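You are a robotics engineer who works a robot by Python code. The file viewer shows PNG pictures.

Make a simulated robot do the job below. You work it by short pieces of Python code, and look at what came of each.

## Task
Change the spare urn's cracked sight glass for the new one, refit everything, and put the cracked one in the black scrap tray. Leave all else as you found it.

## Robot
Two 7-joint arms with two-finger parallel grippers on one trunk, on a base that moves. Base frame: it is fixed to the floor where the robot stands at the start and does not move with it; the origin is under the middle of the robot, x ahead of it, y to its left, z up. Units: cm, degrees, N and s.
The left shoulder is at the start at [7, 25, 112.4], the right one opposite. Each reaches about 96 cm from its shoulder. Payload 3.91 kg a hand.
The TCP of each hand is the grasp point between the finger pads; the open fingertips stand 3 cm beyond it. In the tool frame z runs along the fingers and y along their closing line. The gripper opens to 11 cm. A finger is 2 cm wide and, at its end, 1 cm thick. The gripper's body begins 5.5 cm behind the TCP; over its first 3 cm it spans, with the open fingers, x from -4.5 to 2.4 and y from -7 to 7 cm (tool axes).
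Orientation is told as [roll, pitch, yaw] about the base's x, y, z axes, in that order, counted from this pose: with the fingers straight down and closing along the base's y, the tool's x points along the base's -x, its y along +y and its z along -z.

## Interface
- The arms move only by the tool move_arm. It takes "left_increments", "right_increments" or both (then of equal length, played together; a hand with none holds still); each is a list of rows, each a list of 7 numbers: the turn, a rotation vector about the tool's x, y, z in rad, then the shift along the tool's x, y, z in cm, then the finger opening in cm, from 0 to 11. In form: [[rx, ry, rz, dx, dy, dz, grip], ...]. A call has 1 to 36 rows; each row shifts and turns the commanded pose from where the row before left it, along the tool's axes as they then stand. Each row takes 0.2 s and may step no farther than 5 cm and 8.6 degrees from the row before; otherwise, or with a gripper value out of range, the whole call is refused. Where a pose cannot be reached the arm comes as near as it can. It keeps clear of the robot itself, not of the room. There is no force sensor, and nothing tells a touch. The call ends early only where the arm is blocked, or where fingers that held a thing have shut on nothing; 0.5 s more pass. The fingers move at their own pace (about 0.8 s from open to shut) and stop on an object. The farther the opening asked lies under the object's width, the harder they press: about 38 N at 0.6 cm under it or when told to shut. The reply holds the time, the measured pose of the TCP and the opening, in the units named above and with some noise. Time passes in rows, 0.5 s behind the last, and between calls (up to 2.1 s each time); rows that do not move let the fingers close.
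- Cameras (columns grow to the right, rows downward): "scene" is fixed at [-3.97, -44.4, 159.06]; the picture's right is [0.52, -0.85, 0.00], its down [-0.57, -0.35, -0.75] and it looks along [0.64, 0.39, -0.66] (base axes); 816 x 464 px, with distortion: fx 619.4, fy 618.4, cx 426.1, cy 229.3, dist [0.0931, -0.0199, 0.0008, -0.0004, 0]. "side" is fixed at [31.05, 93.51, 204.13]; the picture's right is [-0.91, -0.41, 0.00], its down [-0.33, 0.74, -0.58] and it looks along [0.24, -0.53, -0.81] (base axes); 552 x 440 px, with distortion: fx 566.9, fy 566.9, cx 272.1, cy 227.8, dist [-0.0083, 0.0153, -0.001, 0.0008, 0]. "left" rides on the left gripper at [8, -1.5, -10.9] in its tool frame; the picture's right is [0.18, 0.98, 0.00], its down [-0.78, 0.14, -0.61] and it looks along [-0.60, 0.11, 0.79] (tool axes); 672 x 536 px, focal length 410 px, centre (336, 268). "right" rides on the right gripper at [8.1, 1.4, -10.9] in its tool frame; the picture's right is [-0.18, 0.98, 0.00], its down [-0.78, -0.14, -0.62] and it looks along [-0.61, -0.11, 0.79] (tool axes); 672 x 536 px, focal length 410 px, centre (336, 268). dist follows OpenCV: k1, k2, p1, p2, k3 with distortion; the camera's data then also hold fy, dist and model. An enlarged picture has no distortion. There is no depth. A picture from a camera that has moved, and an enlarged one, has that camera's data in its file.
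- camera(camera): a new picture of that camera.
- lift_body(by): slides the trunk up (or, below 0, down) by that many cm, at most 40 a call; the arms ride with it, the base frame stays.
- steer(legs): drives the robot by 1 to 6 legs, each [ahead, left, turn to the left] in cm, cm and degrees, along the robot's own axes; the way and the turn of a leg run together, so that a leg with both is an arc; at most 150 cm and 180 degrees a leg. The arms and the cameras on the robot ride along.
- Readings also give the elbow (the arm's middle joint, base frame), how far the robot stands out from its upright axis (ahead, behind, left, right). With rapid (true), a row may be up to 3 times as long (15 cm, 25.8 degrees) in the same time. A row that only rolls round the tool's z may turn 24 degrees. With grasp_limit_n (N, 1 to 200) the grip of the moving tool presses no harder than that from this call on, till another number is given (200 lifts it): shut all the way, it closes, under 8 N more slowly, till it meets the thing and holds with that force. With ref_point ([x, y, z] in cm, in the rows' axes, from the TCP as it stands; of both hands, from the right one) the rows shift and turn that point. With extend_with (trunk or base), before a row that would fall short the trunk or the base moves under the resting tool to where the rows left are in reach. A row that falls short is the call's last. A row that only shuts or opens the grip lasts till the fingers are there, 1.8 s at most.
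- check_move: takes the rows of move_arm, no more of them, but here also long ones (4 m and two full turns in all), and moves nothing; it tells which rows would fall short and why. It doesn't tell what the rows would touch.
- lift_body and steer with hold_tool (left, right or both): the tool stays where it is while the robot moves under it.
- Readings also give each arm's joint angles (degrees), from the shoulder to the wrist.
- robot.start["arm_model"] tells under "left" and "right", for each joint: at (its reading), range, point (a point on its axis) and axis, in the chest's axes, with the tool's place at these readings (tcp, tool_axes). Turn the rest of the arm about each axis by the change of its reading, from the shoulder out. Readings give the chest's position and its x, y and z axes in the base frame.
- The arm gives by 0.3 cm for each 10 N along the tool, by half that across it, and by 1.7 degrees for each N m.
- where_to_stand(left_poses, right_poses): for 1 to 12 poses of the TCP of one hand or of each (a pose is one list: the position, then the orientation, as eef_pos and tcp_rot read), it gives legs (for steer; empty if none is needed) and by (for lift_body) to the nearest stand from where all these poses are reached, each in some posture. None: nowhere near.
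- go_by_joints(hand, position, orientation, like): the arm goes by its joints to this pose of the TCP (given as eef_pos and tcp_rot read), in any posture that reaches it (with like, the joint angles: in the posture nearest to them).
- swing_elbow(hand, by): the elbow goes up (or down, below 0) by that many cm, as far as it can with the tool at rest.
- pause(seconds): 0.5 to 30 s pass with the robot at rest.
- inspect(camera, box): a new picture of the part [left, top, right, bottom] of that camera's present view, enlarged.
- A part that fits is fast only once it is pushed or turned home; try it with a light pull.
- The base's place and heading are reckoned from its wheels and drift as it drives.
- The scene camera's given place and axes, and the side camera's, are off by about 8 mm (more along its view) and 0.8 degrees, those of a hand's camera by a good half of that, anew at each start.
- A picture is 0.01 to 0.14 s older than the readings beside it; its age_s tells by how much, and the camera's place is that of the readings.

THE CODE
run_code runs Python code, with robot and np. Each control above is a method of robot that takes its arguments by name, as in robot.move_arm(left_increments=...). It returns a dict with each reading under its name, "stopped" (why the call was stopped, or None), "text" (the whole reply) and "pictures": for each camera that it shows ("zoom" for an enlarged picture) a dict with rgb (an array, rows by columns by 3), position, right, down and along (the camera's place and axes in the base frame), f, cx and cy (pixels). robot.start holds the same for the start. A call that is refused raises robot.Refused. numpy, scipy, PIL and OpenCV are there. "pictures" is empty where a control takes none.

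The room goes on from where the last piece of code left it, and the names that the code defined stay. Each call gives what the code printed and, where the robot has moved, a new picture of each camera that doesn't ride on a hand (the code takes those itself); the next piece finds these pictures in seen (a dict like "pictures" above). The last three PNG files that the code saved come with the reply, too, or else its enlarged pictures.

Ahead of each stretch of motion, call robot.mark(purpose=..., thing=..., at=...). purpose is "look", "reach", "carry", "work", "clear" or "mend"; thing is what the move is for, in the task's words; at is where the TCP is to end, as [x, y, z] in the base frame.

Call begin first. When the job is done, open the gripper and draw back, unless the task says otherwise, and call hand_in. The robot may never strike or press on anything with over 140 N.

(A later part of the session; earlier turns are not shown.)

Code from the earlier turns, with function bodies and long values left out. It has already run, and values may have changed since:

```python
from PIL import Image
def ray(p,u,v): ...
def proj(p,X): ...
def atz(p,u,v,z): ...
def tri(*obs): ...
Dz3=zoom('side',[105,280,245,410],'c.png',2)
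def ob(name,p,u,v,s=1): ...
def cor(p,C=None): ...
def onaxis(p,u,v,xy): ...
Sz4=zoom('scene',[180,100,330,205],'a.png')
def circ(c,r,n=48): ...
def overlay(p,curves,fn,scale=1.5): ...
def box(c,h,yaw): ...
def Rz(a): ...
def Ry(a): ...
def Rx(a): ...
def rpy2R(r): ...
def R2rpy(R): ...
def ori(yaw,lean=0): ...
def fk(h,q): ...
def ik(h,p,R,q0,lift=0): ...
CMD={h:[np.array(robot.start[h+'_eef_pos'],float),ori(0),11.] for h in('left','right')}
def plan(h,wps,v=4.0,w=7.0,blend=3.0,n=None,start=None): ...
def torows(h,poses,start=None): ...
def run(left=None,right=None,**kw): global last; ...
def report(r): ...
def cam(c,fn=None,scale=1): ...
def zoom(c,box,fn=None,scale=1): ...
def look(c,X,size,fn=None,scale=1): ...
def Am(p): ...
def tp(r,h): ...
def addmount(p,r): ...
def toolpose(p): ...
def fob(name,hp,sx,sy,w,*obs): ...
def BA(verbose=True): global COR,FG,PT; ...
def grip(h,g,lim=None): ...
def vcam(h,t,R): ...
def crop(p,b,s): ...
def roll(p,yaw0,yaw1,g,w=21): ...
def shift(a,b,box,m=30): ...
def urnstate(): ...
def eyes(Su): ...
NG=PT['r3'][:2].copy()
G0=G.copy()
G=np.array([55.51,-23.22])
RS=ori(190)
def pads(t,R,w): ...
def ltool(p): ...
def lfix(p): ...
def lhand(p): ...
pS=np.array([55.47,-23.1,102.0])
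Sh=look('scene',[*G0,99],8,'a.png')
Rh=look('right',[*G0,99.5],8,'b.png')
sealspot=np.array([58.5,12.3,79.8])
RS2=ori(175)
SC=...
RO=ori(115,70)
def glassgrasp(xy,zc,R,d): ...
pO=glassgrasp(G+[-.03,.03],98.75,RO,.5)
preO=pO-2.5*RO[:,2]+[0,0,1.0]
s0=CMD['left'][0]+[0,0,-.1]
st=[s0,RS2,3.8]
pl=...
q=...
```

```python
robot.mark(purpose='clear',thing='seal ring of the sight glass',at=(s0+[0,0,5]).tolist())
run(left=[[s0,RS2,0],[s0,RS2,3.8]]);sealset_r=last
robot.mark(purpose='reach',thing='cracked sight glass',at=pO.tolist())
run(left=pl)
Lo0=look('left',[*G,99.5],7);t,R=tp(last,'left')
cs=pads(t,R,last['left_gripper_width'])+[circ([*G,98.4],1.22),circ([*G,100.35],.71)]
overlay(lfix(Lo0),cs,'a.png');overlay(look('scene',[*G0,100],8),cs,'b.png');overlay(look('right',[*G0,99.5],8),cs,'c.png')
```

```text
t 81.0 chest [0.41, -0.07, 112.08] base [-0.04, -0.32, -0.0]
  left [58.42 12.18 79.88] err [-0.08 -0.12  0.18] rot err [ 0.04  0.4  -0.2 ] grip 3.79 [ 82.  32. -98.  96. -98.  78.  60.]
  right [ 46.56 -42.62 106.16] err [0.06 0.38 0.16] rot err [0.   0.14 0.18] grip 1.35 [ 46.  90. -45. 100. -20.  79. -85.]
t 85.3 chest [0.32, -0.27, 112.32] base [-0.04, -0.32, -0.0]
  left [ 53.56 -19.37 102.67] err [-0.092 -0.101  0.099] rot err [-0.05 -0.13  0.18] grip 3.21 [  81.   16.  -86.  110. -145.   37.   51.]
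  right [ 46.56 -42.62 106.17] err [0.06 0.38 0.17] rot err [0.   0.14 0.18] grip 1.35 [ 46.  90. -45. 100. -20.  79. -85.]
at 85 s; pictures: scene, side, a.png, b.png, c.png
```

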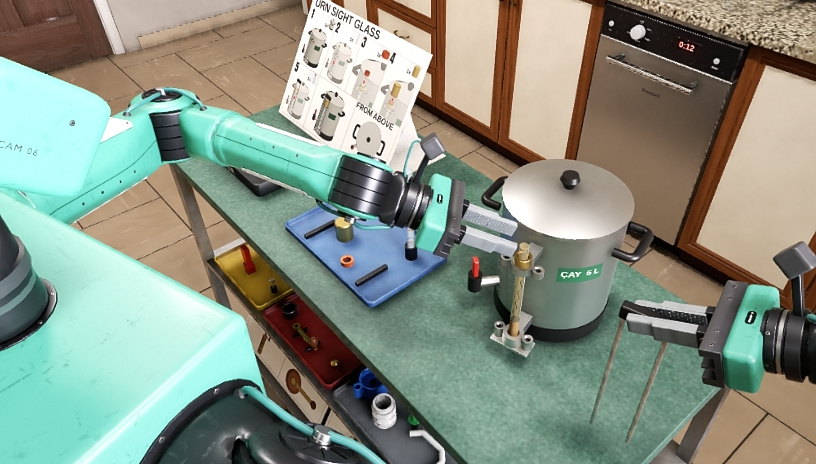

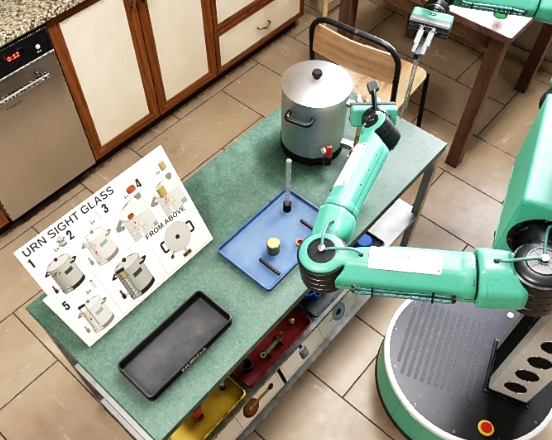

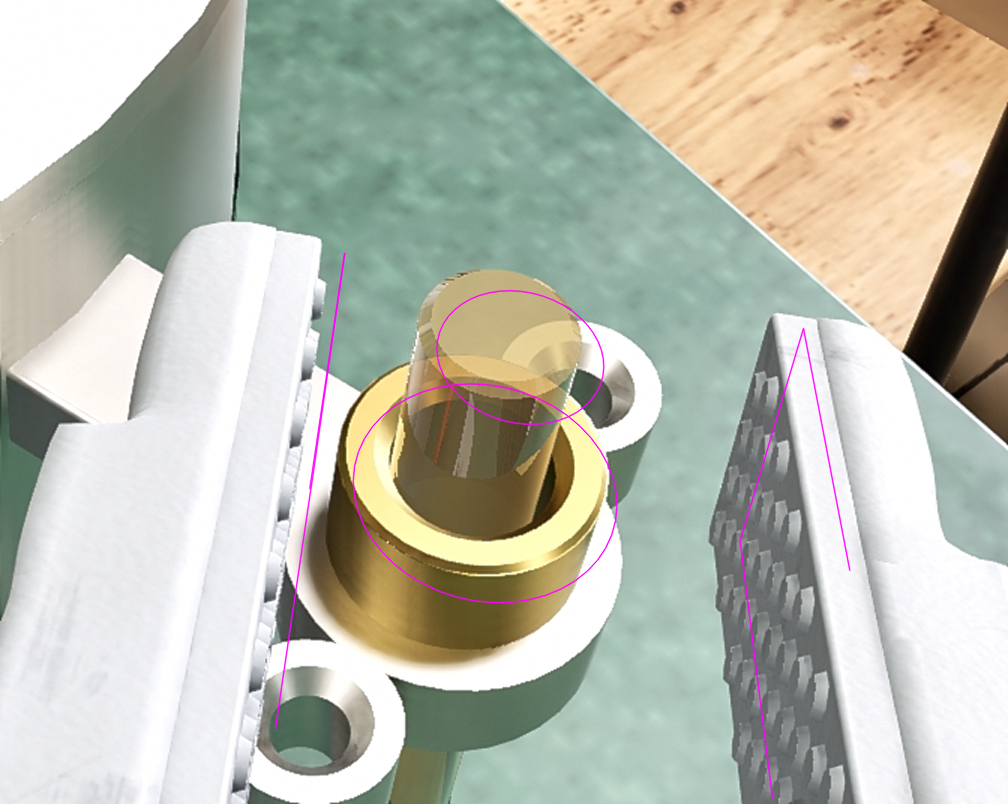

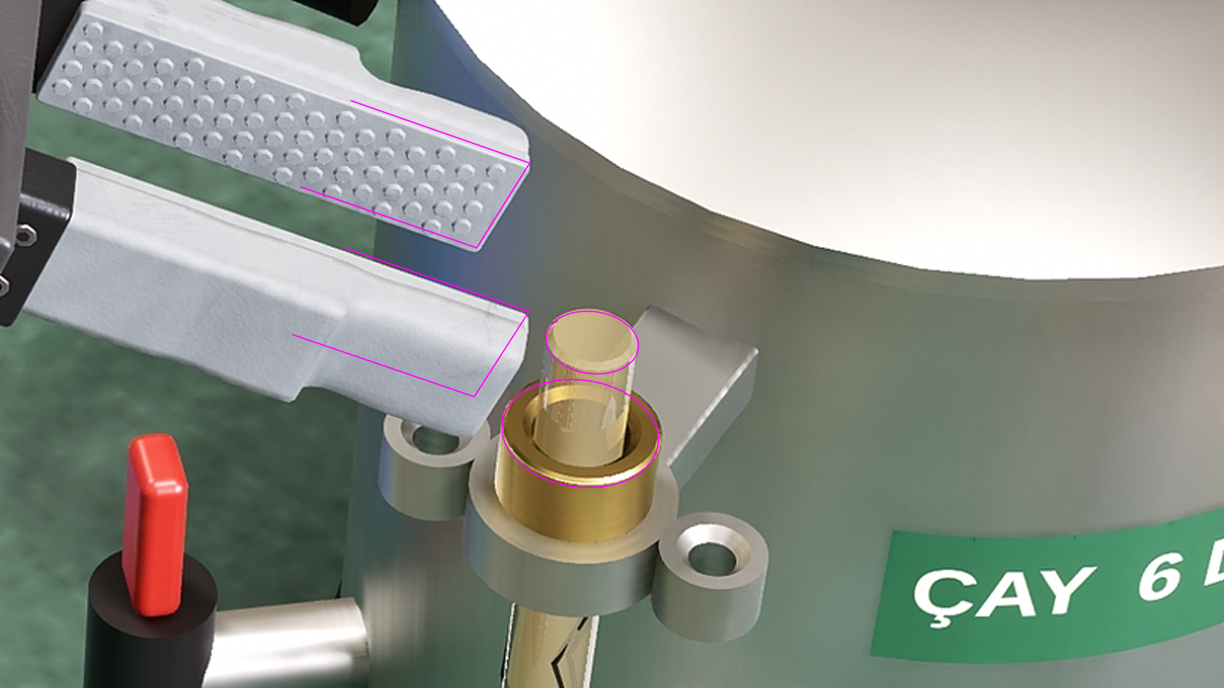

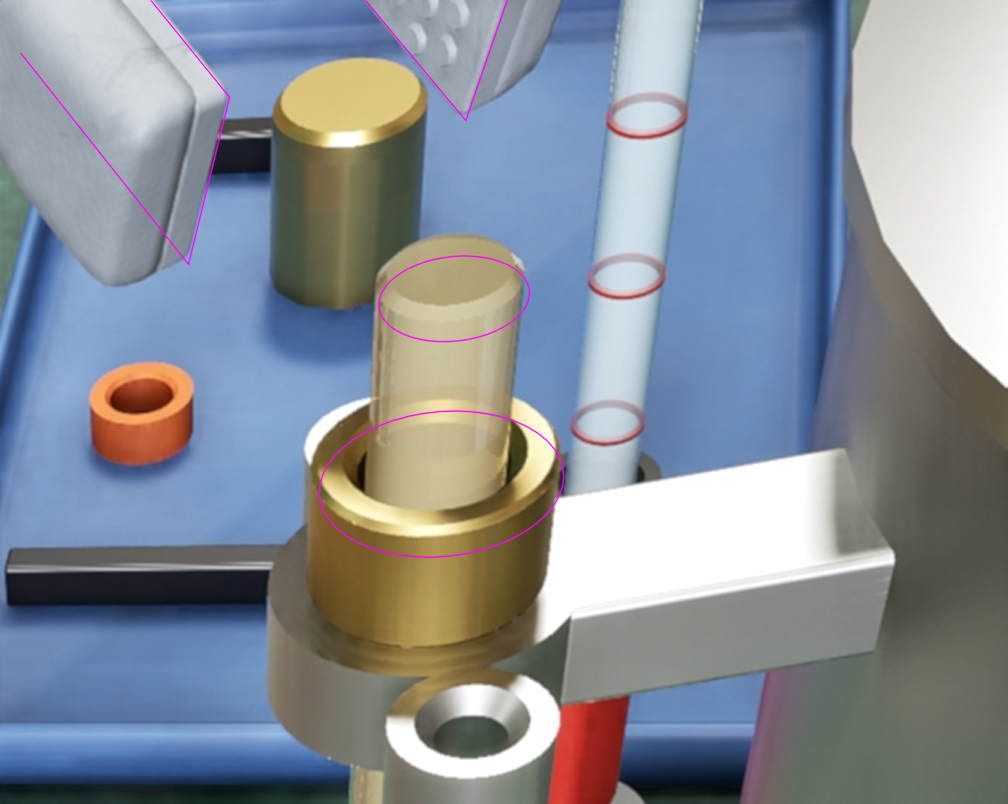

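```python
pO=pO+[.1,-.0,.05]
run(left=plan('left',[(pO,RO,2.4,1.2)],blend=1.5))
grip('left',0,7)
So1=look('scene',[*G0,100],8,'a.png');Lo1=zoom('left',[270,170,430,298]);old_r=last
robot.mark(purpose='work',thing='cracked sight glass',at=(pO+[0,0,20.5]).tolist())
run(left=plan('left',[(pO+[0,0,3],RO,0,.8)],blend=1.5))
So2=zoom('scene',[450,285,586,362],'b.png');Lo2=zoom('left',[270,170,430,298]);old_r2=last
Image.fromarray(np.hstack([Lo1['rgb'],Lo2['rgb']])).save('c.png')
```

```text
t 86.6 chest [0.32, -0.28, 112.32] base [-0.04, -0.32, -0.0]
  left [ 54.61 -21.42 100.67] err [-0.134 -0.022 -0.096] rot err [0.2  0.05 0.19] grip 2.31 [  79.   13.  -86.  105. -146.   36.   50.]
  right [ 46.55 -42.61 106.17] err [0.05 0.39 0.17] rot err [0.   0.14 0.18] grip 1.35 [ 46.  90. -45. 100. -20.  79. -85.]
t 87.8 chest [0.31, -0.27, 112.32] base [-0.04, -0.32, -0.0]
  left [ 54.62 -21.22 100.77] err [-0.124  0.178  0.004] rot err [0.17 0.12 0.21] grip 1.32 [  79.   13.  -86.  105. -146.   36.   50.]
  right [ 46.55 -42.61 106.17] err [0.05 0.39 0.17] rot err [0.   0.14 0.18] grip 1.35 [ 46.  90. -45. 100. -20.  79. -85.]
t 89.3 chest [0.31, -0.28, 112.32] base [-0.04, -0.32, -0.0]
  left [ 54.88 -21.5  103.75] err [ 0.136 -0.102 -0.016] rot err [0.23 0.22 0.12] grip 1.32 [  82.   13.  -85.  105. -142.   37.   49.]
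  right [ 46.56 -42.62 106.16] err [0.06 0.38 0.16] rot err [0.   0.14 0.18] grip 1.35 [ 46.  90. -45. 100. -20.  79. -85.]
at 89 s; pictures: scene, side, a.png, b.png, c.png
```

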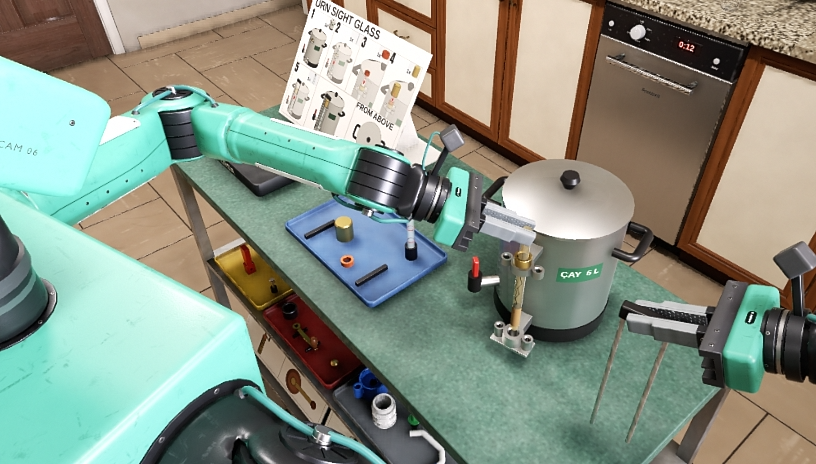

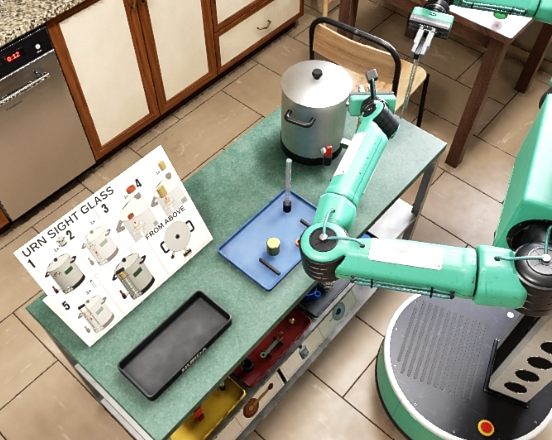

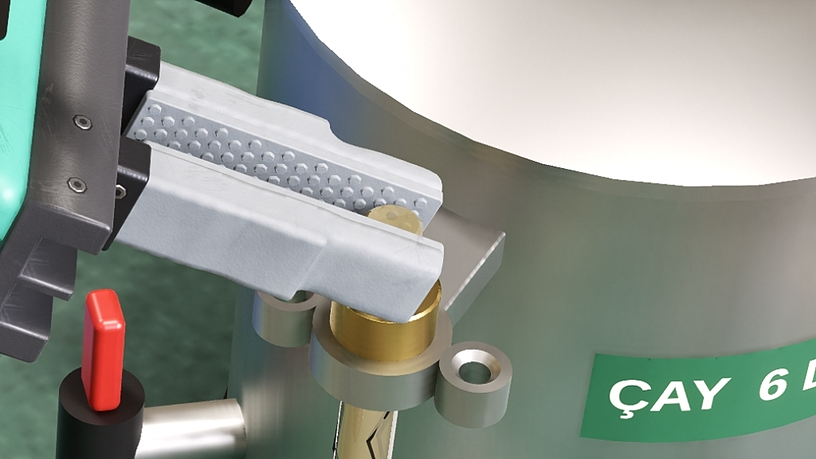

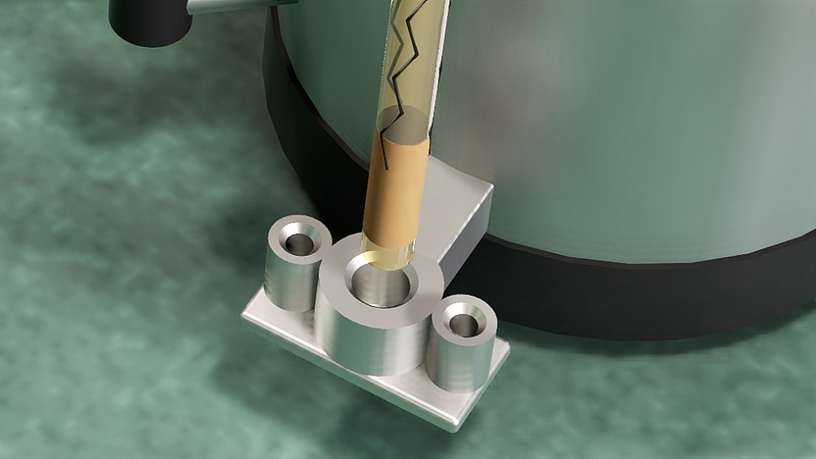

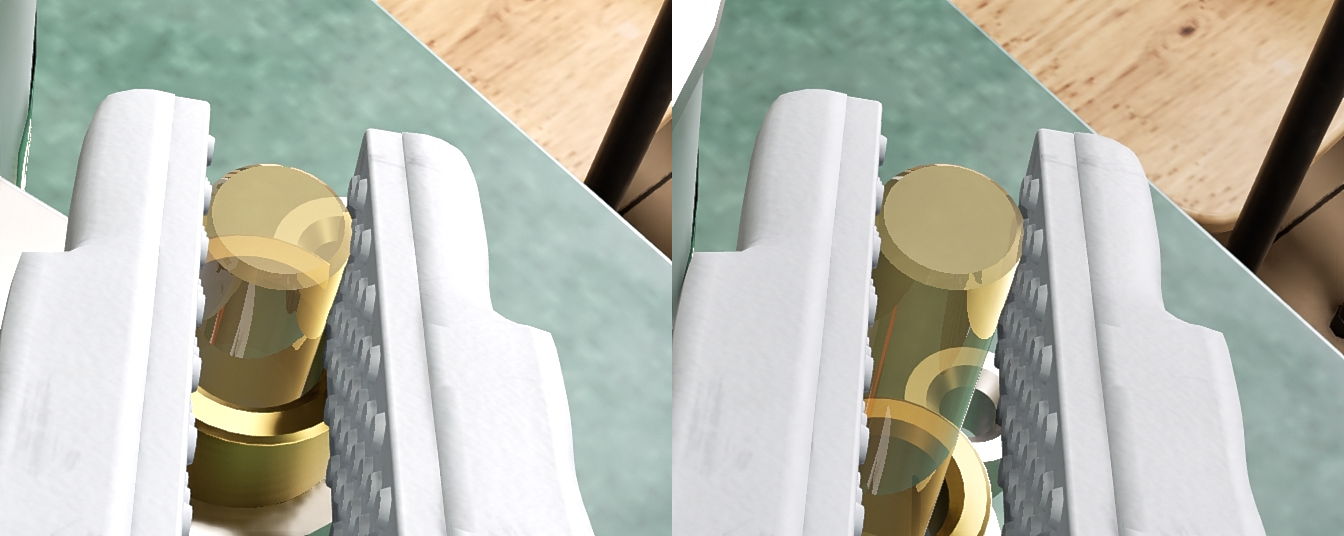

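```python
up=pO+[-.12,.08,20.5]
run(left=plan('left',[(pO+[-.12,.08,5],RO,0,1.8),(up,RO,0,1.8)],blend=2))
So3=look('scene',[*G0,100],8,'a.png');Ro3=look('right',[*G0,99.5],8,'b.png');Lo3=zoom('left',[270,170,430,298],'c.png');old_r3=last
urnstate()
```

```text
t 91.9 chest [0.32, -0.28, 112.35] base [-0.04, -0.32, -0.0]
  left [ 54.48 -21.41 121.21] err [-0.144 -0.092 -0.056] rot err [0.24 0.19 0.11] grip 1.32 [ 102.   12.  -79.  101. -117.   40.   43.]
  right [ 46.56 -42.61 106.16] err [0.06 0.39 0.16] rot err [0.   0.14 0.08] grip 1.35 [ 46.  90. -45. 100. -20.  79. -85.]
lower (array([-16.431,  10.447]), 0.87) base (array([-9.819, 12.846]), 0.98) upper (array([-20.66 ,   6.113]), 0.4) (array([-17.028,   8.948]), 0.88)
at 92 s; pictures: scene, side, a.png, b.png, c.png
```

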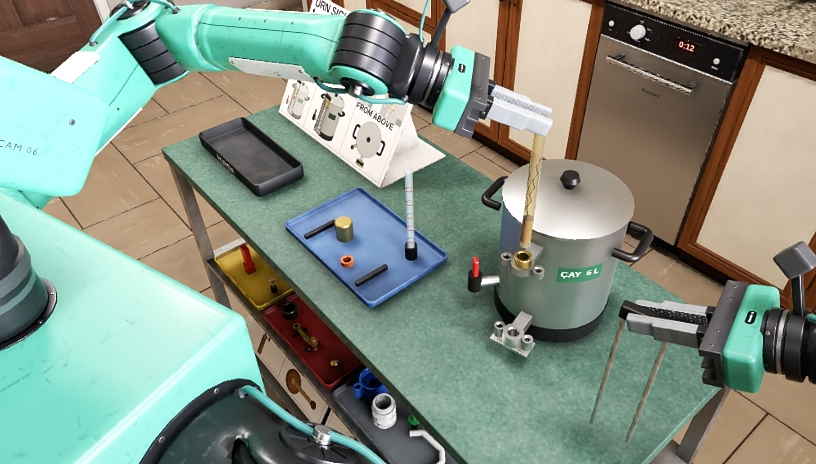

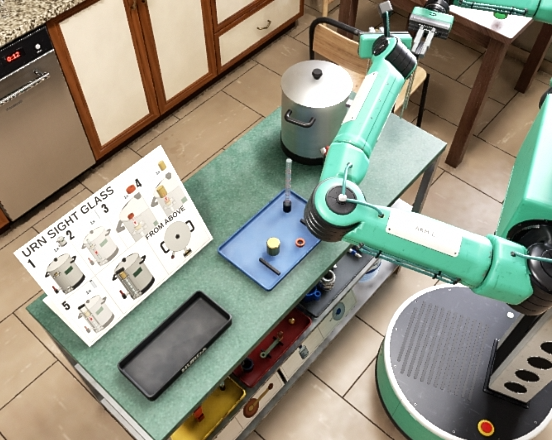

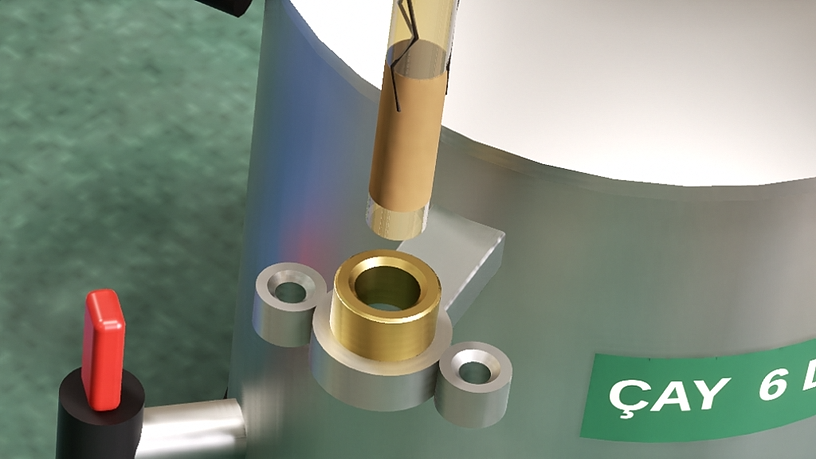

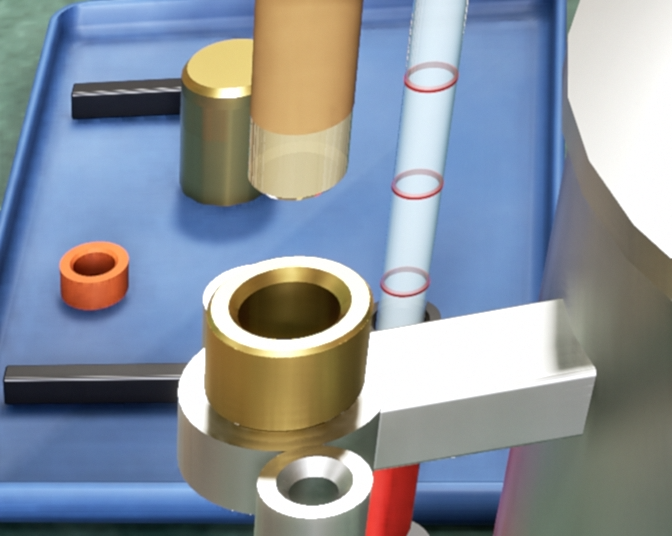

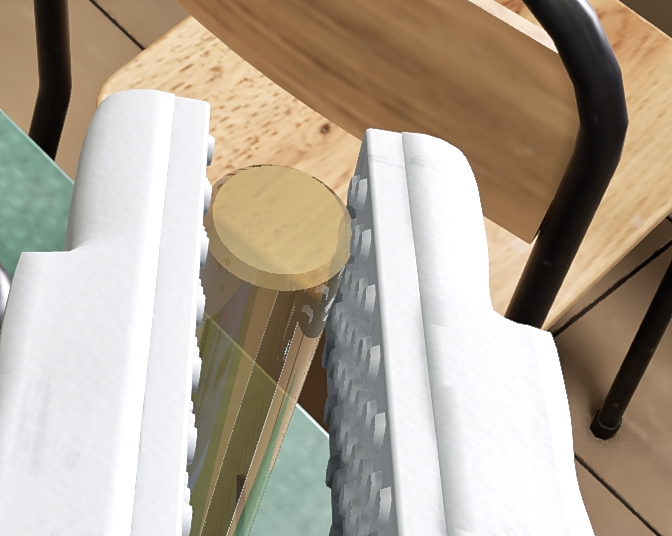

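```python
t,R=tp(old_r,'left');gtop=R.T@(np.array([55.5,-23.2,100.4])-t)
t,R=tp(old_r3,'left');gbot=R.T@(np.array([55.52,-23.23,100.3])-t);print(gtop,gbot,np.linalg.norm(gtop-gbot))
near=(SC[2]+SC[3])/2;far=(SC[0]+SC[1])/2;u=(far-near);u[2]=0;Ltr=np.linalg.norm(u);u/=Ltr;yawT=np.degrees(np.arctan2(u[1],u[0]));print(near,far,Ltr,yawT)
RT=ori(yawT,-18.6)
e=near+3.6*u;e[2]=77.6
pT=e-RT@gtop;print(pT,pT+RT@gbot,pT+RT@[1,0,3],pT+RT@[8,-1.5,-10.9])
wps=[([55.5,-8,118],ori(108,52),0),([60,16,104],ori(90,15),0),(pT+[-1,-3,12],ori(yawT+1,-15),0)]
pl=plan('left',wps,v=3.6,w=6,blend=3)
print(len(pl),robot.check_move(left_increments=torows('left',pl+plan('left',[(pT,RT,0)],start=pl[-1])))['text'])
q=np.array(last['left_joint angles'])
for p,R,g in pl[::2]+pl[-1:]+[[pT,RT,0]]:
    q,e_,el=ik('left',p,R,q);print(p.round(1),q.round(),round(e_,2),el.round(),(p+R@[8,-1.5,-10.9]).round(1),(p+R@gbot).round(1))
```

```text
[0.401 0.047 2.161] [-18.886  -0.195   9.214] 20.537534956138646
[70.366 39.047 79.418] [78.251 64.048 79.263] 26.215322357825944 72.494510245391
[71.4   42.171 79.776] [77.854 61.986 77.067] [71.403 42.18  76.613] [69.505 31.173 87.555]
23 every row is in reach
[ 54.7 -20.7 121.1] [ 102.   12.  -80.  101. -115.   40.   41.] 0.0 [ 46.  32. 121.] [ 53.  -13.4 132.5] [ 55.6 -22.3 100.2]
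[ 55.  -16.3 120. ] [ 102.   18.  -79.  102. -102.   43.   29.] 0.0 [ 45.  35. 121.] [ 54.  -10.1 132.1] [ 55.1 -16.   99. ]
[ 55.5  -9.6 118.2] [100.  25. -77. 104. -87.  52.  13.] 0.0 [ 44.  40. 119.] [ 55.5  -5.2 131.1] [54.6 -6.1 97.5]
[ 56.4  -3.3 115.3] [ 99.  30. -76. 103. -79.  61.  -0.] 0.0 [ 42.  43. 118.] [ 57.1  -1.1 128.7] [55.1  3.5 95.4]
[ 57.5   2.7 111.8] [ 98.  35. -78. 102. -75.  70. -11.] 0.0 [ 41.  46. 117.] [ 58.7   2.7 125.3] [56.4 12.6 93.3]
[ 58.6   8.7 108.3] [ 97.  38. -80. 100. -73.  78. -22.] 0.0 [ 39.  48. 117.] [ 60.1   6.4 121.6] [58.  21.5 91.7]
[ 59.9  14.6 104.8] [ 97.  41. -84.  97. -75.  85. -31.] 0.0 [ 38.  50. 116.] [ 61.4  10.2 117.6] [60.  29.9 90.4]
[ 62.   20.5 101.6] [ 96.  43. -87.  94. -79.  89. -42.] 0.0 [ 37.  51. 116.] [ 63.   14.3 113.7] [63.3 37.6 89.5]
[64.6 26.3 98.6] [ 96.  44. -91.  89. -85.  91. -52.] 0.0 [ 37.  52. 115.] [ 64.9  18.5 109.7] [67.3 44.7 88.8]
[67.2 32.  95.5] [ 95.  45. -95.  84. -92.  91. -62.] 0.0 [ 37.  52. 115.] [ 66.7  22.9 105.6] [71.4 51.3 88.3]
[69.5 37.2 92.8] [ 94.  45. -98.  79. -98.  89. -71.] 0.0 [ 37.  52. 114.] [ 68.3  27.  101.7] [75.1 56.9 87.9]
[70.4 39.2 91.8] [  94.   45. -100.   77. -100.   88.  -74.] 0.0 [ 37.  52. 114.] [ 68.8  28.6 100.2] [76.4 58.9 87.8]
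[70.4 39.2 91.8] [  94.   45. -100.   77. -100.   88.  -74.] 0.0 [ 37.  52. 114.] [ 68.8  28.6 100.2] [76.4 58.9 87.8]
[71.4 42.2 79.8] [  84.   43. -104.   70. -107.   76.  -75.] 0.0 [ 37.  51. 109.] [69.5 31.2 87.6] [77.9 62.  77.1]
at 92 s; pictures: scene, side
```

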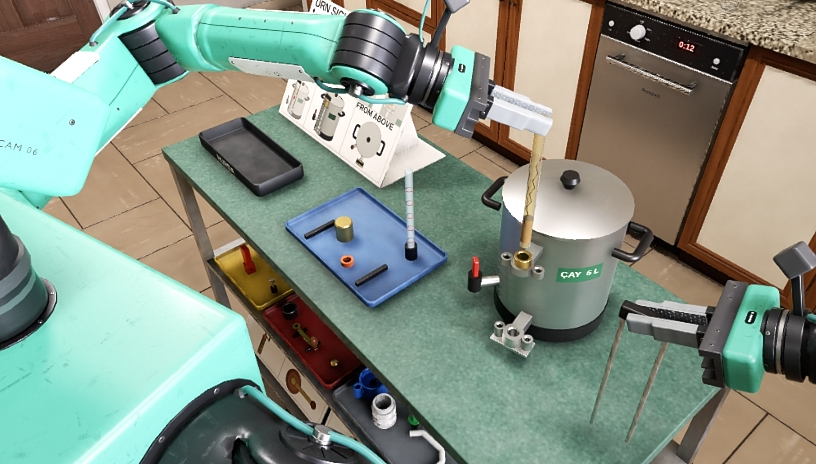

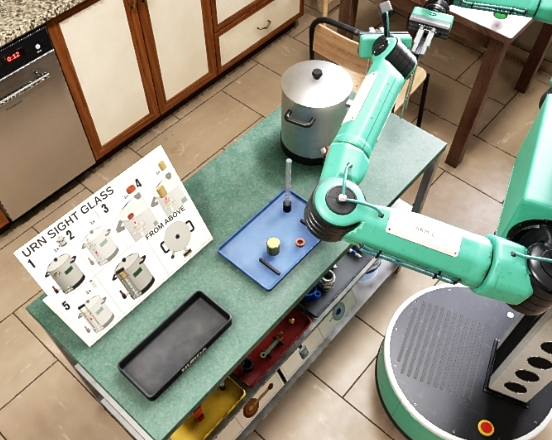

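```python
robot.mark(purpose='carry',thing='cracked sight glass',at=pT.tolist())
run(left=pl,grasp_limit_n=11)
t,R=tp(last,'left')
seg=[np.array([t+R@gtop,t+R@gbot])]
overlay(look('scene',t+R@(gtop+gbot)/2-[0,0,4],25),seg,'a.png');overlay(look('side',t+R@(gtop+gbot)/2-[0,0,4],35),seg,'b.png');Lo4=zoom('left',[270,170,430,298],'c.png')
```

```text
t 97.3 chest [0.5, 0.01, 112.32] base [-0.04, -0.32, -0.0]
  left [70.12 39.16 91.7 ] err [-0.28  -0.011 -0.076] rot err [-0.15 -0.16 -0.15] grip 1.32 [  96.   46. -102.   79.  -99.   87.  -73.]
  right [ 46.56 -42.59 106.18] err [0.06 0.41 0.18] rot err [-0.1   0.14  0.18] grip 1.35 [ 46.  90. -45. 100. -20.  79. -86.]
at 97 s; pictures: scene, side, a.png, b.png, c.png
```

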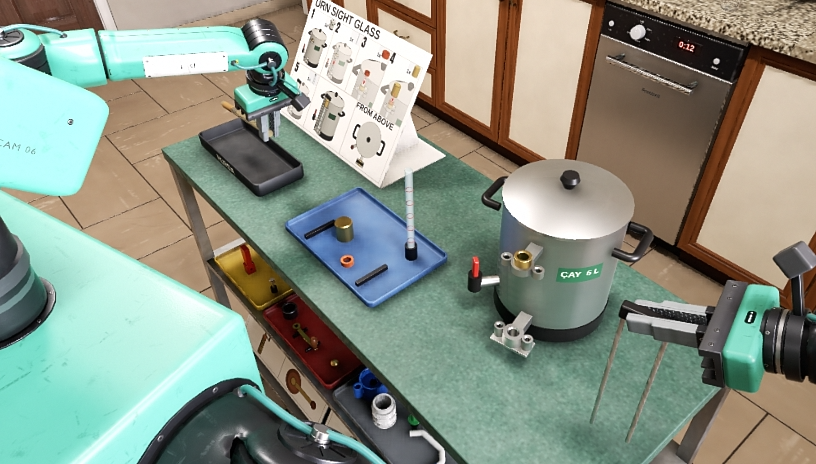

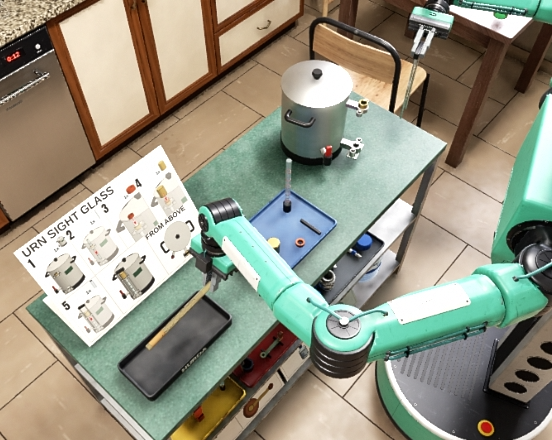

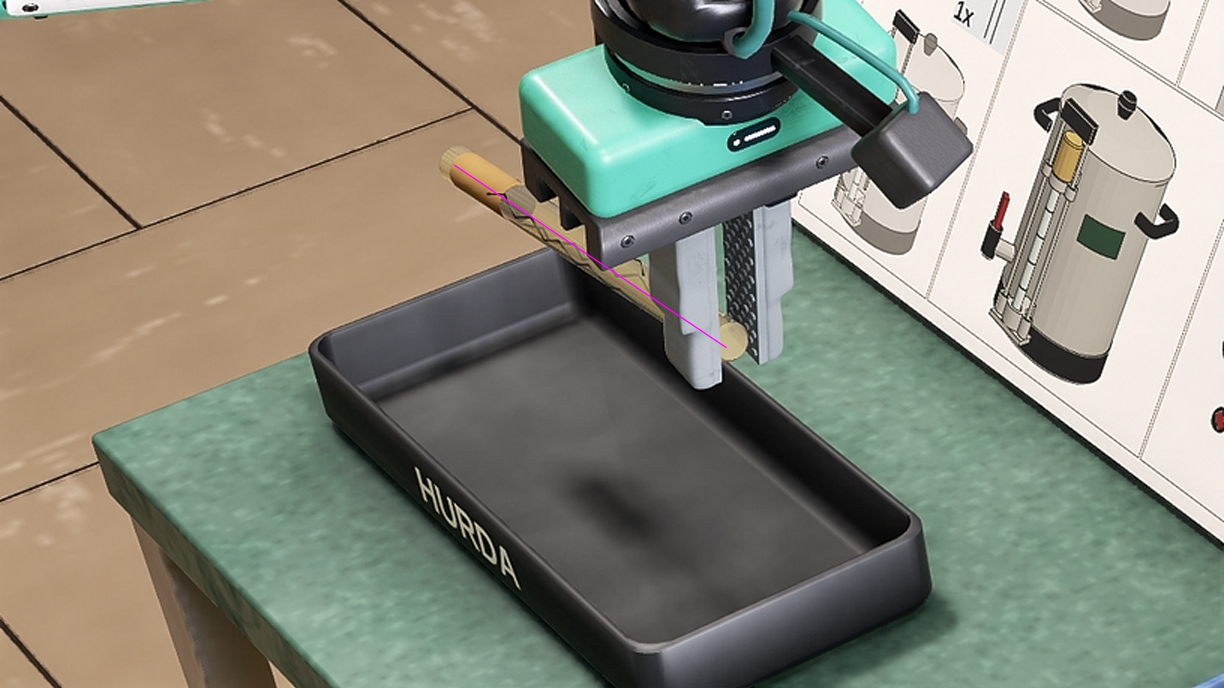

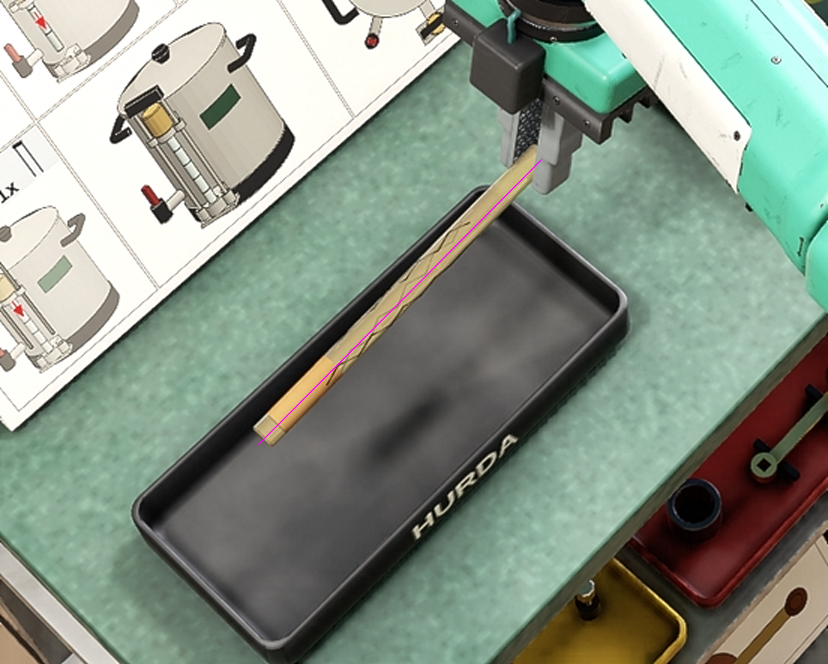

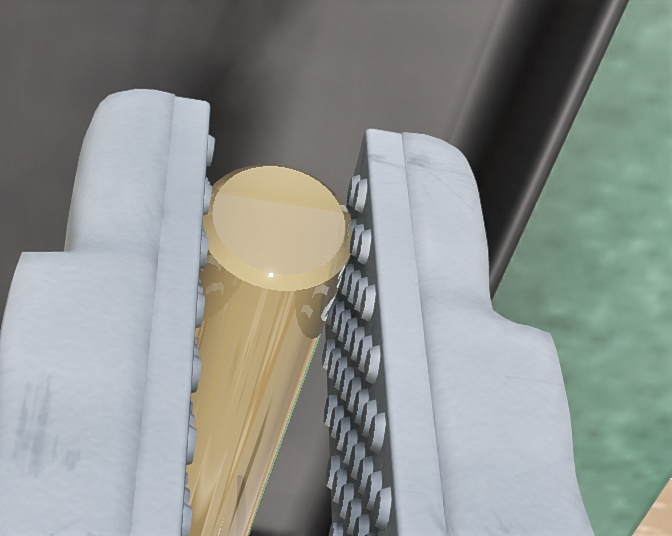

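```python
run(left=plan('left',[(pT+[0,0,4.5],RT,0,3),(pT+[0,0,-.05],RT,0,1.0)],blend=2))
t,R=tp(last,'left');print(t+R@[1,0,3],t+R@gtop,t+R@gbot)
look('scene',t+R@(gtop+gbot)/2,16,'a.png',1.5);look('side',t+R@(gtop+gbot)/2,26,'b.png',2);Lo5=zoom('left',[270,170,430,298],'c.png')
```

```text
t 99.7 chest [0.51, -0.0, 112.32] base [-0.04, -0.32, -0.0]
  left [71.48 42.22 79.76] err [0.08  0.049 0.034] rot err [-0.07  0.12  0.34] grip 1.32 [  86.   43. -105.   71. -106.   76.  -74.]
  right [ 46.56 -42.59 106.18] err [0.06 0.41 0.18] rot err [-0.1   0.14  0.18] grip 1.35 [ 46.  90. -45. 100. -20.  79. -86.]
[71.476 42.225 76.598] [71.522 42.527 77.584] [77.811 62.069 77.015]
at 100 s; pictures: scene, side, a.png, b.png, c.png
```

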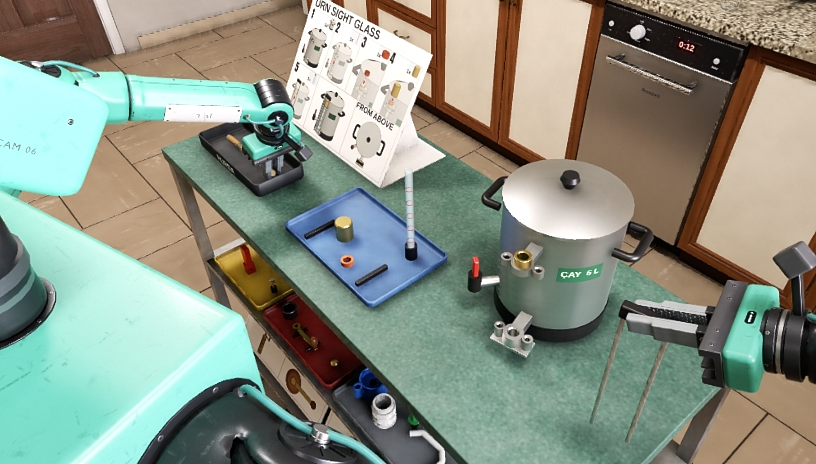

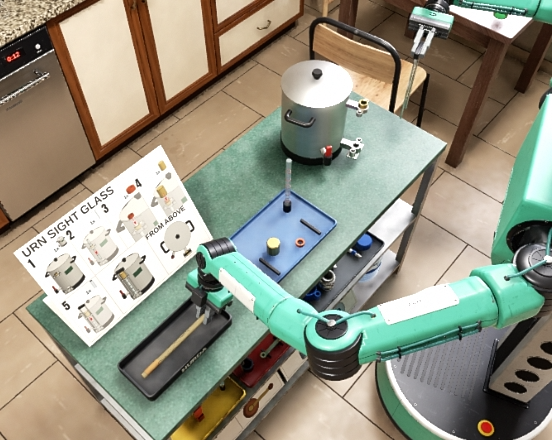

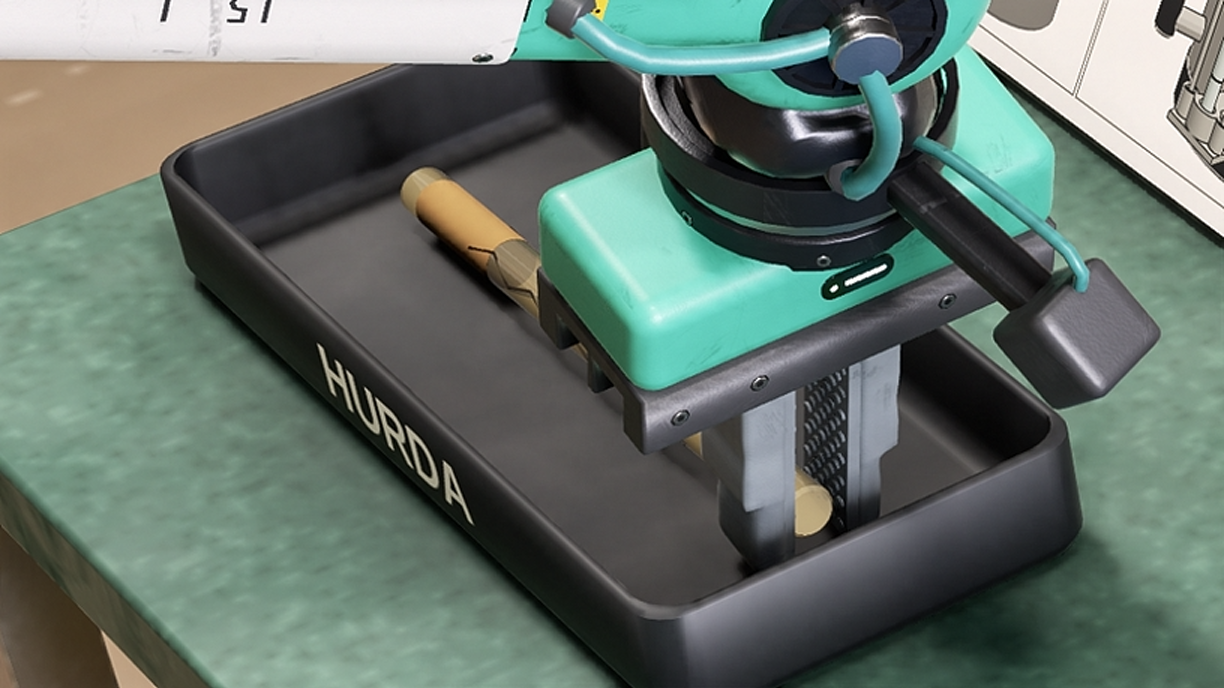

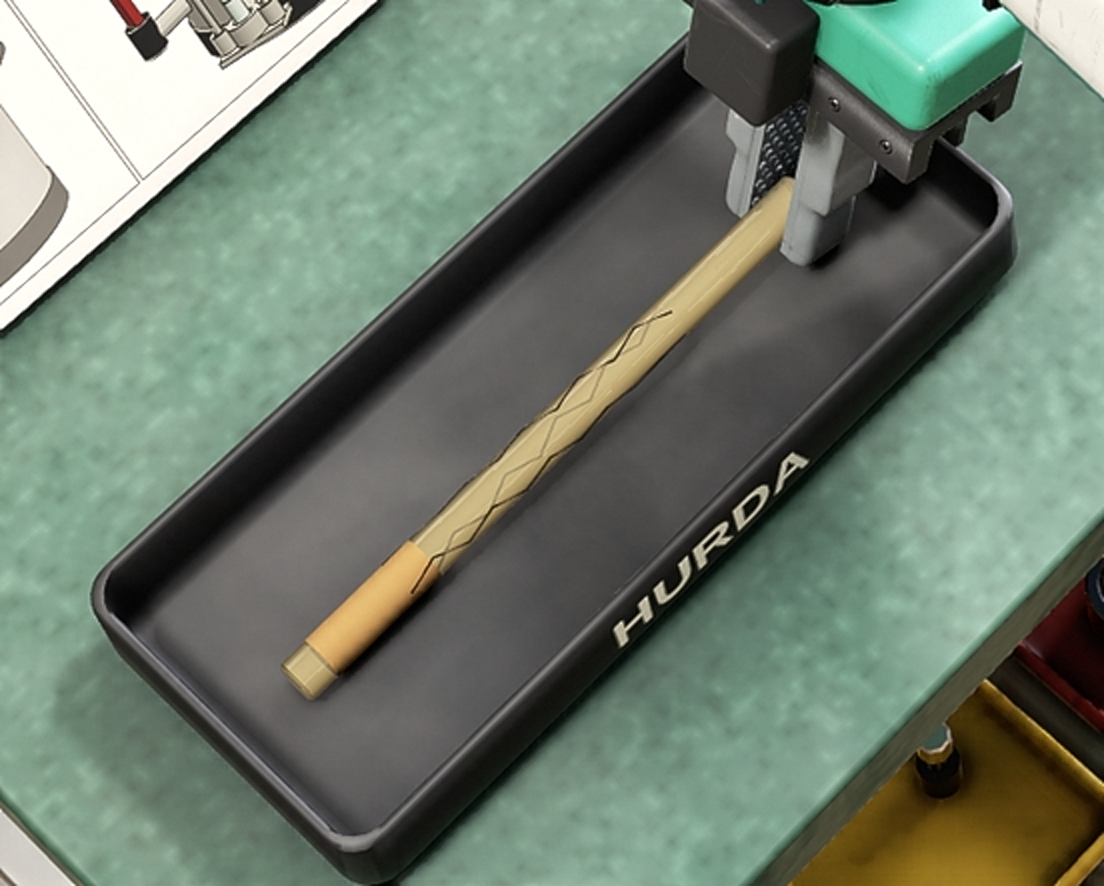

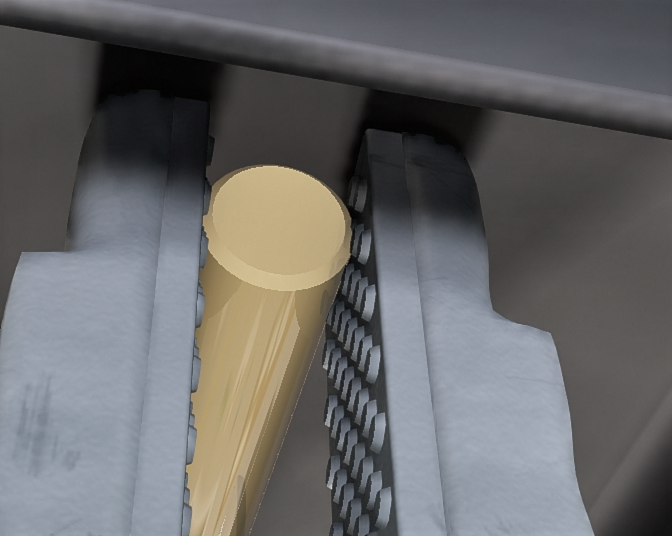

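```python
c=CMD['left'][0].copy()
RN=ori(115,62)
pN=glassgrasp(NG,95.2,RN,.45);preN=pN-2.5*RN[:,2]+[0,0,.8];print(pN,preN)
robot.mark(purpose='clear',thing='cracked sight glass',at=(c+[0,0,7]).tolist())
run(left=[[c,RT,1.7],[c,RT,1.7],[c,RT,2.4]])
robot.mark(purpose='reach',thing='new sight glass',at=pN.tolist())
pl=plan('left',[(c+[0,0,6.5],None,2.6,2.5),([66,22,97],ori(98,28),3),(preN+[-.8,3,1.2],ori(113,58),3.2),(preN,RN,3.2,2)],blend=2)
run(left=pl)
t,R=tp(last,'left')
cs=pads(t,R,last['left_gripper_width'])+[circ([*NG,96.7],.71),circ([*NG,92.62],.74)]
Ln0=look('left',[*NG,96],7);overlay(lfix(Ln0),cs,'a.png');overlay(look('scene',[*NG,97],8),cs,'b.png');look('side',(near+far)/2,28,'c.png',1.5)
```

```text
[65.563  4.5   97.491] [64.63   6.501 99.465]
t 101.1 chest [0.5, -0.0, 112.32] base [-0.04, -0.32, -0.0]
  left [71.43 42.21 79.81] err [0.03  0.039 0.084] rot err [0.06 0.18 0.37] grip 2.39 [  86.   43. -105.   71. -106.   76.  -74.]
  right [ 46.56 -42.59 106.18] err [0.06 0.41 0.18] rot err [-0.1   0.14  0.18] grip 1.35 [ 46.  90. -45. 100. -20.  79. -86.]
t 105.4 chest [0.38, -0.1, 112.42] base [-0.04, -0.32, -0.0]
  left [64.75  6.41 99.44] err [ 0.12  -0.091 -0.025] rot err [ 0.11 -0.    0.29] grip 3.3 [ 81.  45. -83. 104. -85.  30. -13.]
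  right [ 46.55 -42.6  106.18] err [0.05 0.4  0.18] rot err [-0.1   0.11  0.08] grip 1.35 [ 46.  90. -45. 100. -20.  79. -86.]
at 105 s; pictures: scene, side, a.png, b.png, c.png
```

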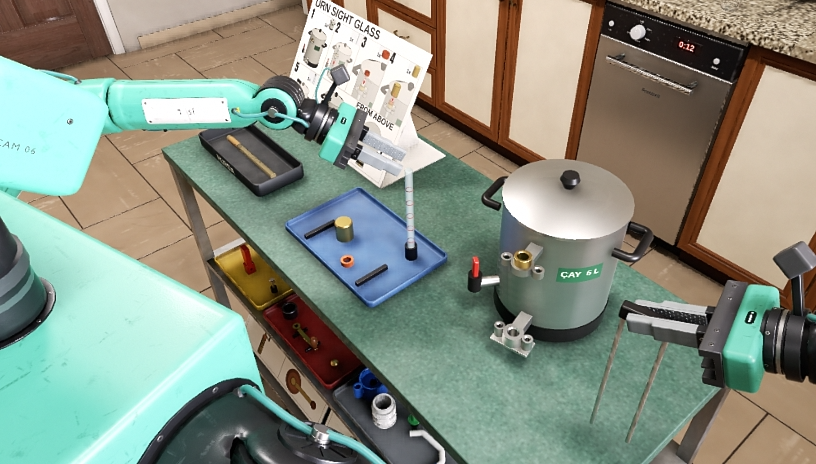

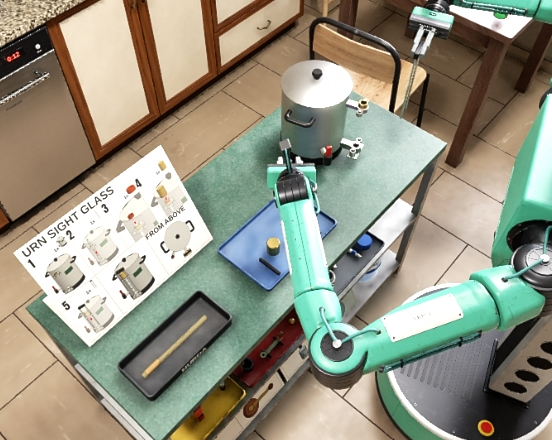

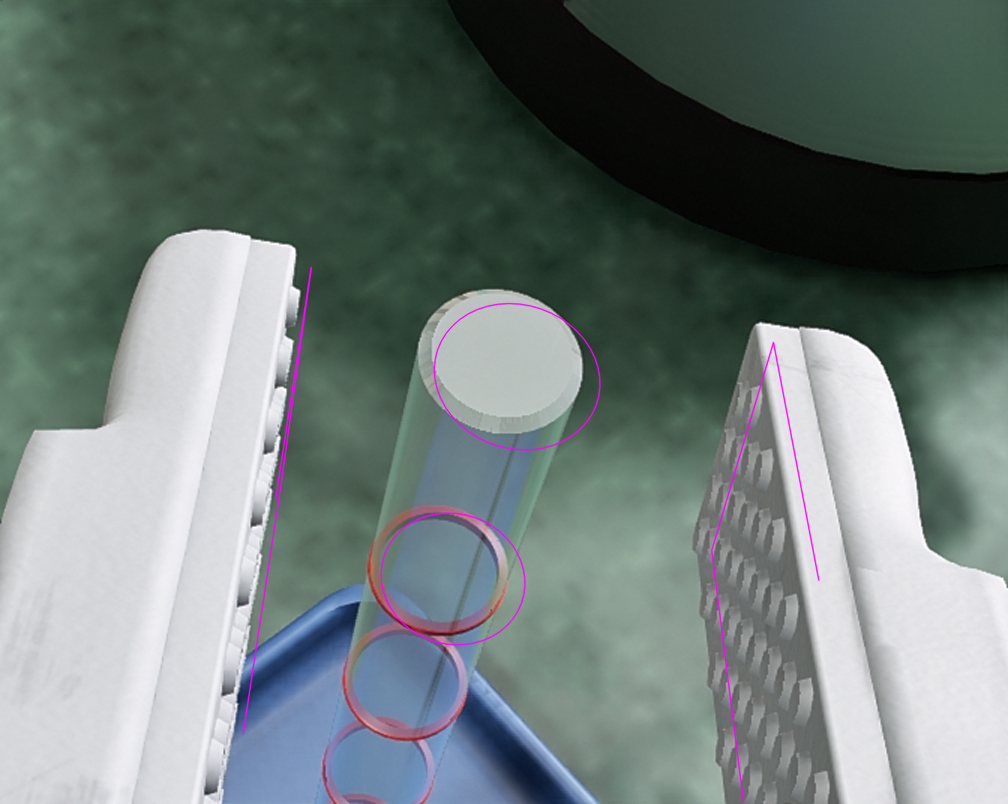

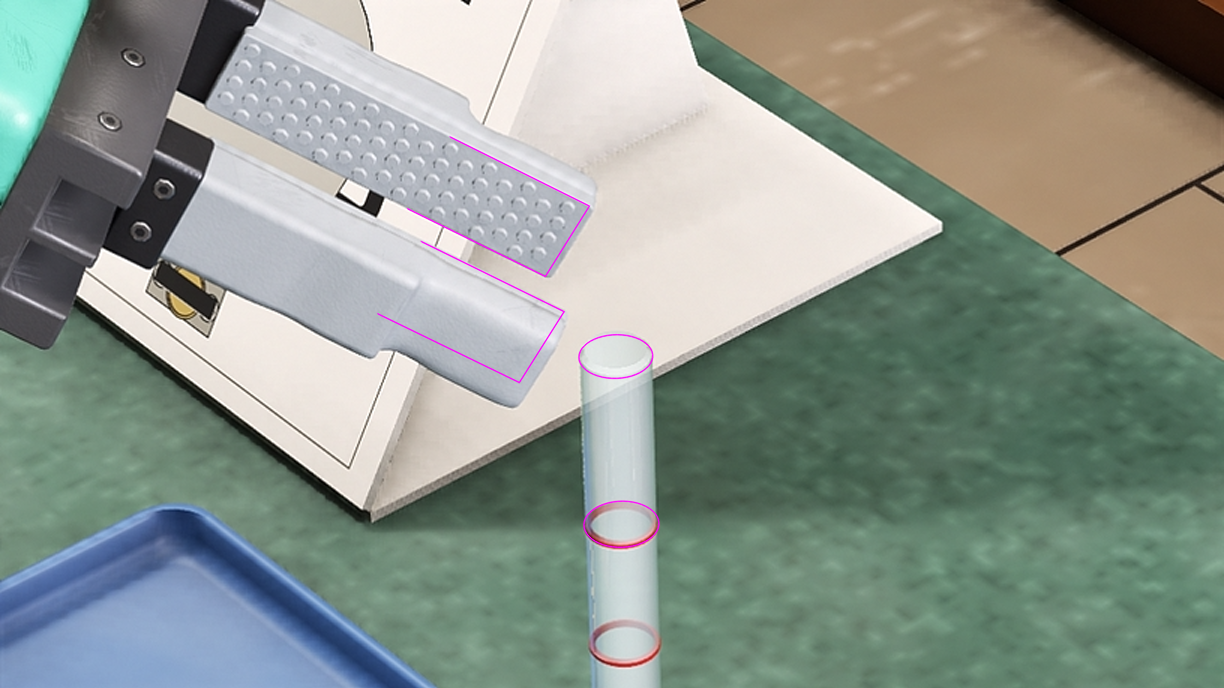

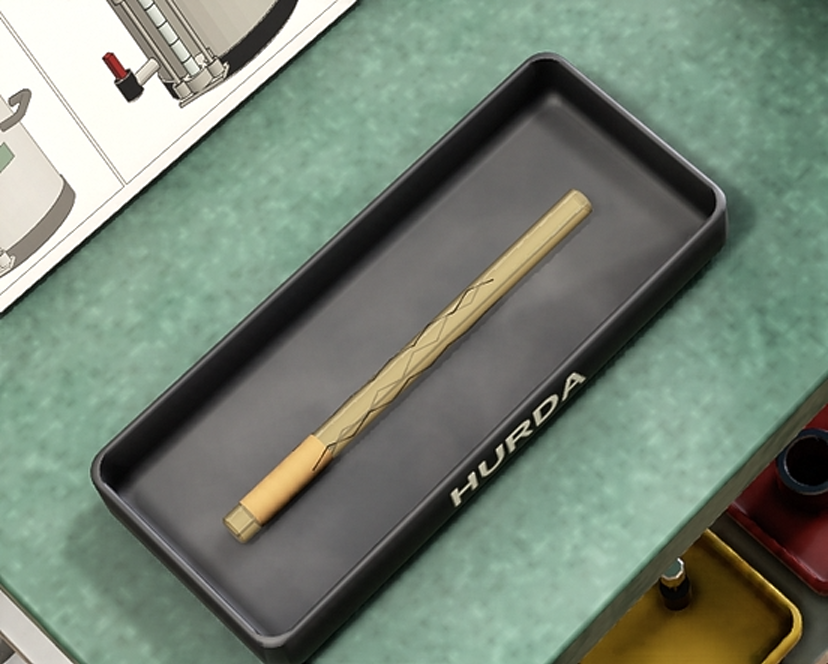

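```python
run(left=plan('left',[(pN,RN,2.4,1.2)],blend=1.5))
grip('left',0,7.5)
Ln1=zoom('left',[270,170,430,298]);new_r=last;Sn1=look('scene',[*NG,97],8,'a.png')
dN=np.r_[G-NG,0];above=pN+dN+[0,0,23.1]
robot.mark(purpose='carry',thing='new sight glass',at=above.tolist())
if 1.1<last['left_gripper_width']<1.5:
    run(left=plan('left',[(pN+[0,0,6],RN,0,1.5),([58.5,-2,pN[2]+18],RN,0,3.5),([55,-14,pN[2]+24.5],RN,0,3.5),(above+[0,0,1.2],RN,0,2.5),(above,RN,0,.8)],blend=2),grasp_limit_n=11)
    Sn3=look('scene',[*G0,100],8,'b.png');Rn3=look('right',[*G0,99.5],8,'c.png');Ln3=zoom('left',[270,170,430,298])
    Image.fromarray(np.hstack([Ln1['rgb'],Ln3['rgb']])).save('a.png')
```

```text
t 106.7 chest [0.39, -0.11, 112.42] base [-0.04, -0.32, -0.0]
  left [65.61  4.41 97.49] err [ 0.047 -0.09  -0.001] rot err [-0.11 -0.    0.21] grip 2.38 [ 79.  42. -84. 102. -87.  28. -12.]
  right [ 46.56 -42.6  106.17] err [0.06 0.4  0.17] rot err [0.01 0.17 0.27] grip 1.35 [ 46.  90. -45. 100. -20.  79. -86.]
t 107.7 chest [0.39, -0.11, 112.42] base [-0.04, -0.32, -0.0]
  left [65.7   4.44 97.4 ] err [ 0.137 -0.06  -0.091] rot err [0.17 0.34 0.06] grip 1.28 [ 79.  42. -84. 102. -87.  29. -13.]
  right [ 46.56 -42.61 106.17] err [0.06 0.39 0.17] rot err [0.01 0.17 0.27] grip 1.35 [ 46.  90. -45. 100. -20.  79. -86.]
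t 112.6 chest [0.37, -0.28, 112.24] base [-0.04, -0.32, -0.0]
  left [ 54.91 -21.64 120.72] err [0.131 0.013 0.129] rot err [0.19 0.3  0.15] grip 1.27 [ 107.   10.  -82.   97. -104.   43.   36.]
  right [ 46.56 -42.61 106.17] err [0.06 0.39 0.17] rot err [0.01 0.17 0.27] grip 1.35 [ 46.  90. -45. 100. -20.  79. -85.]
at 113 s; pictures: scene, side, b.png, c.png, a.png
```

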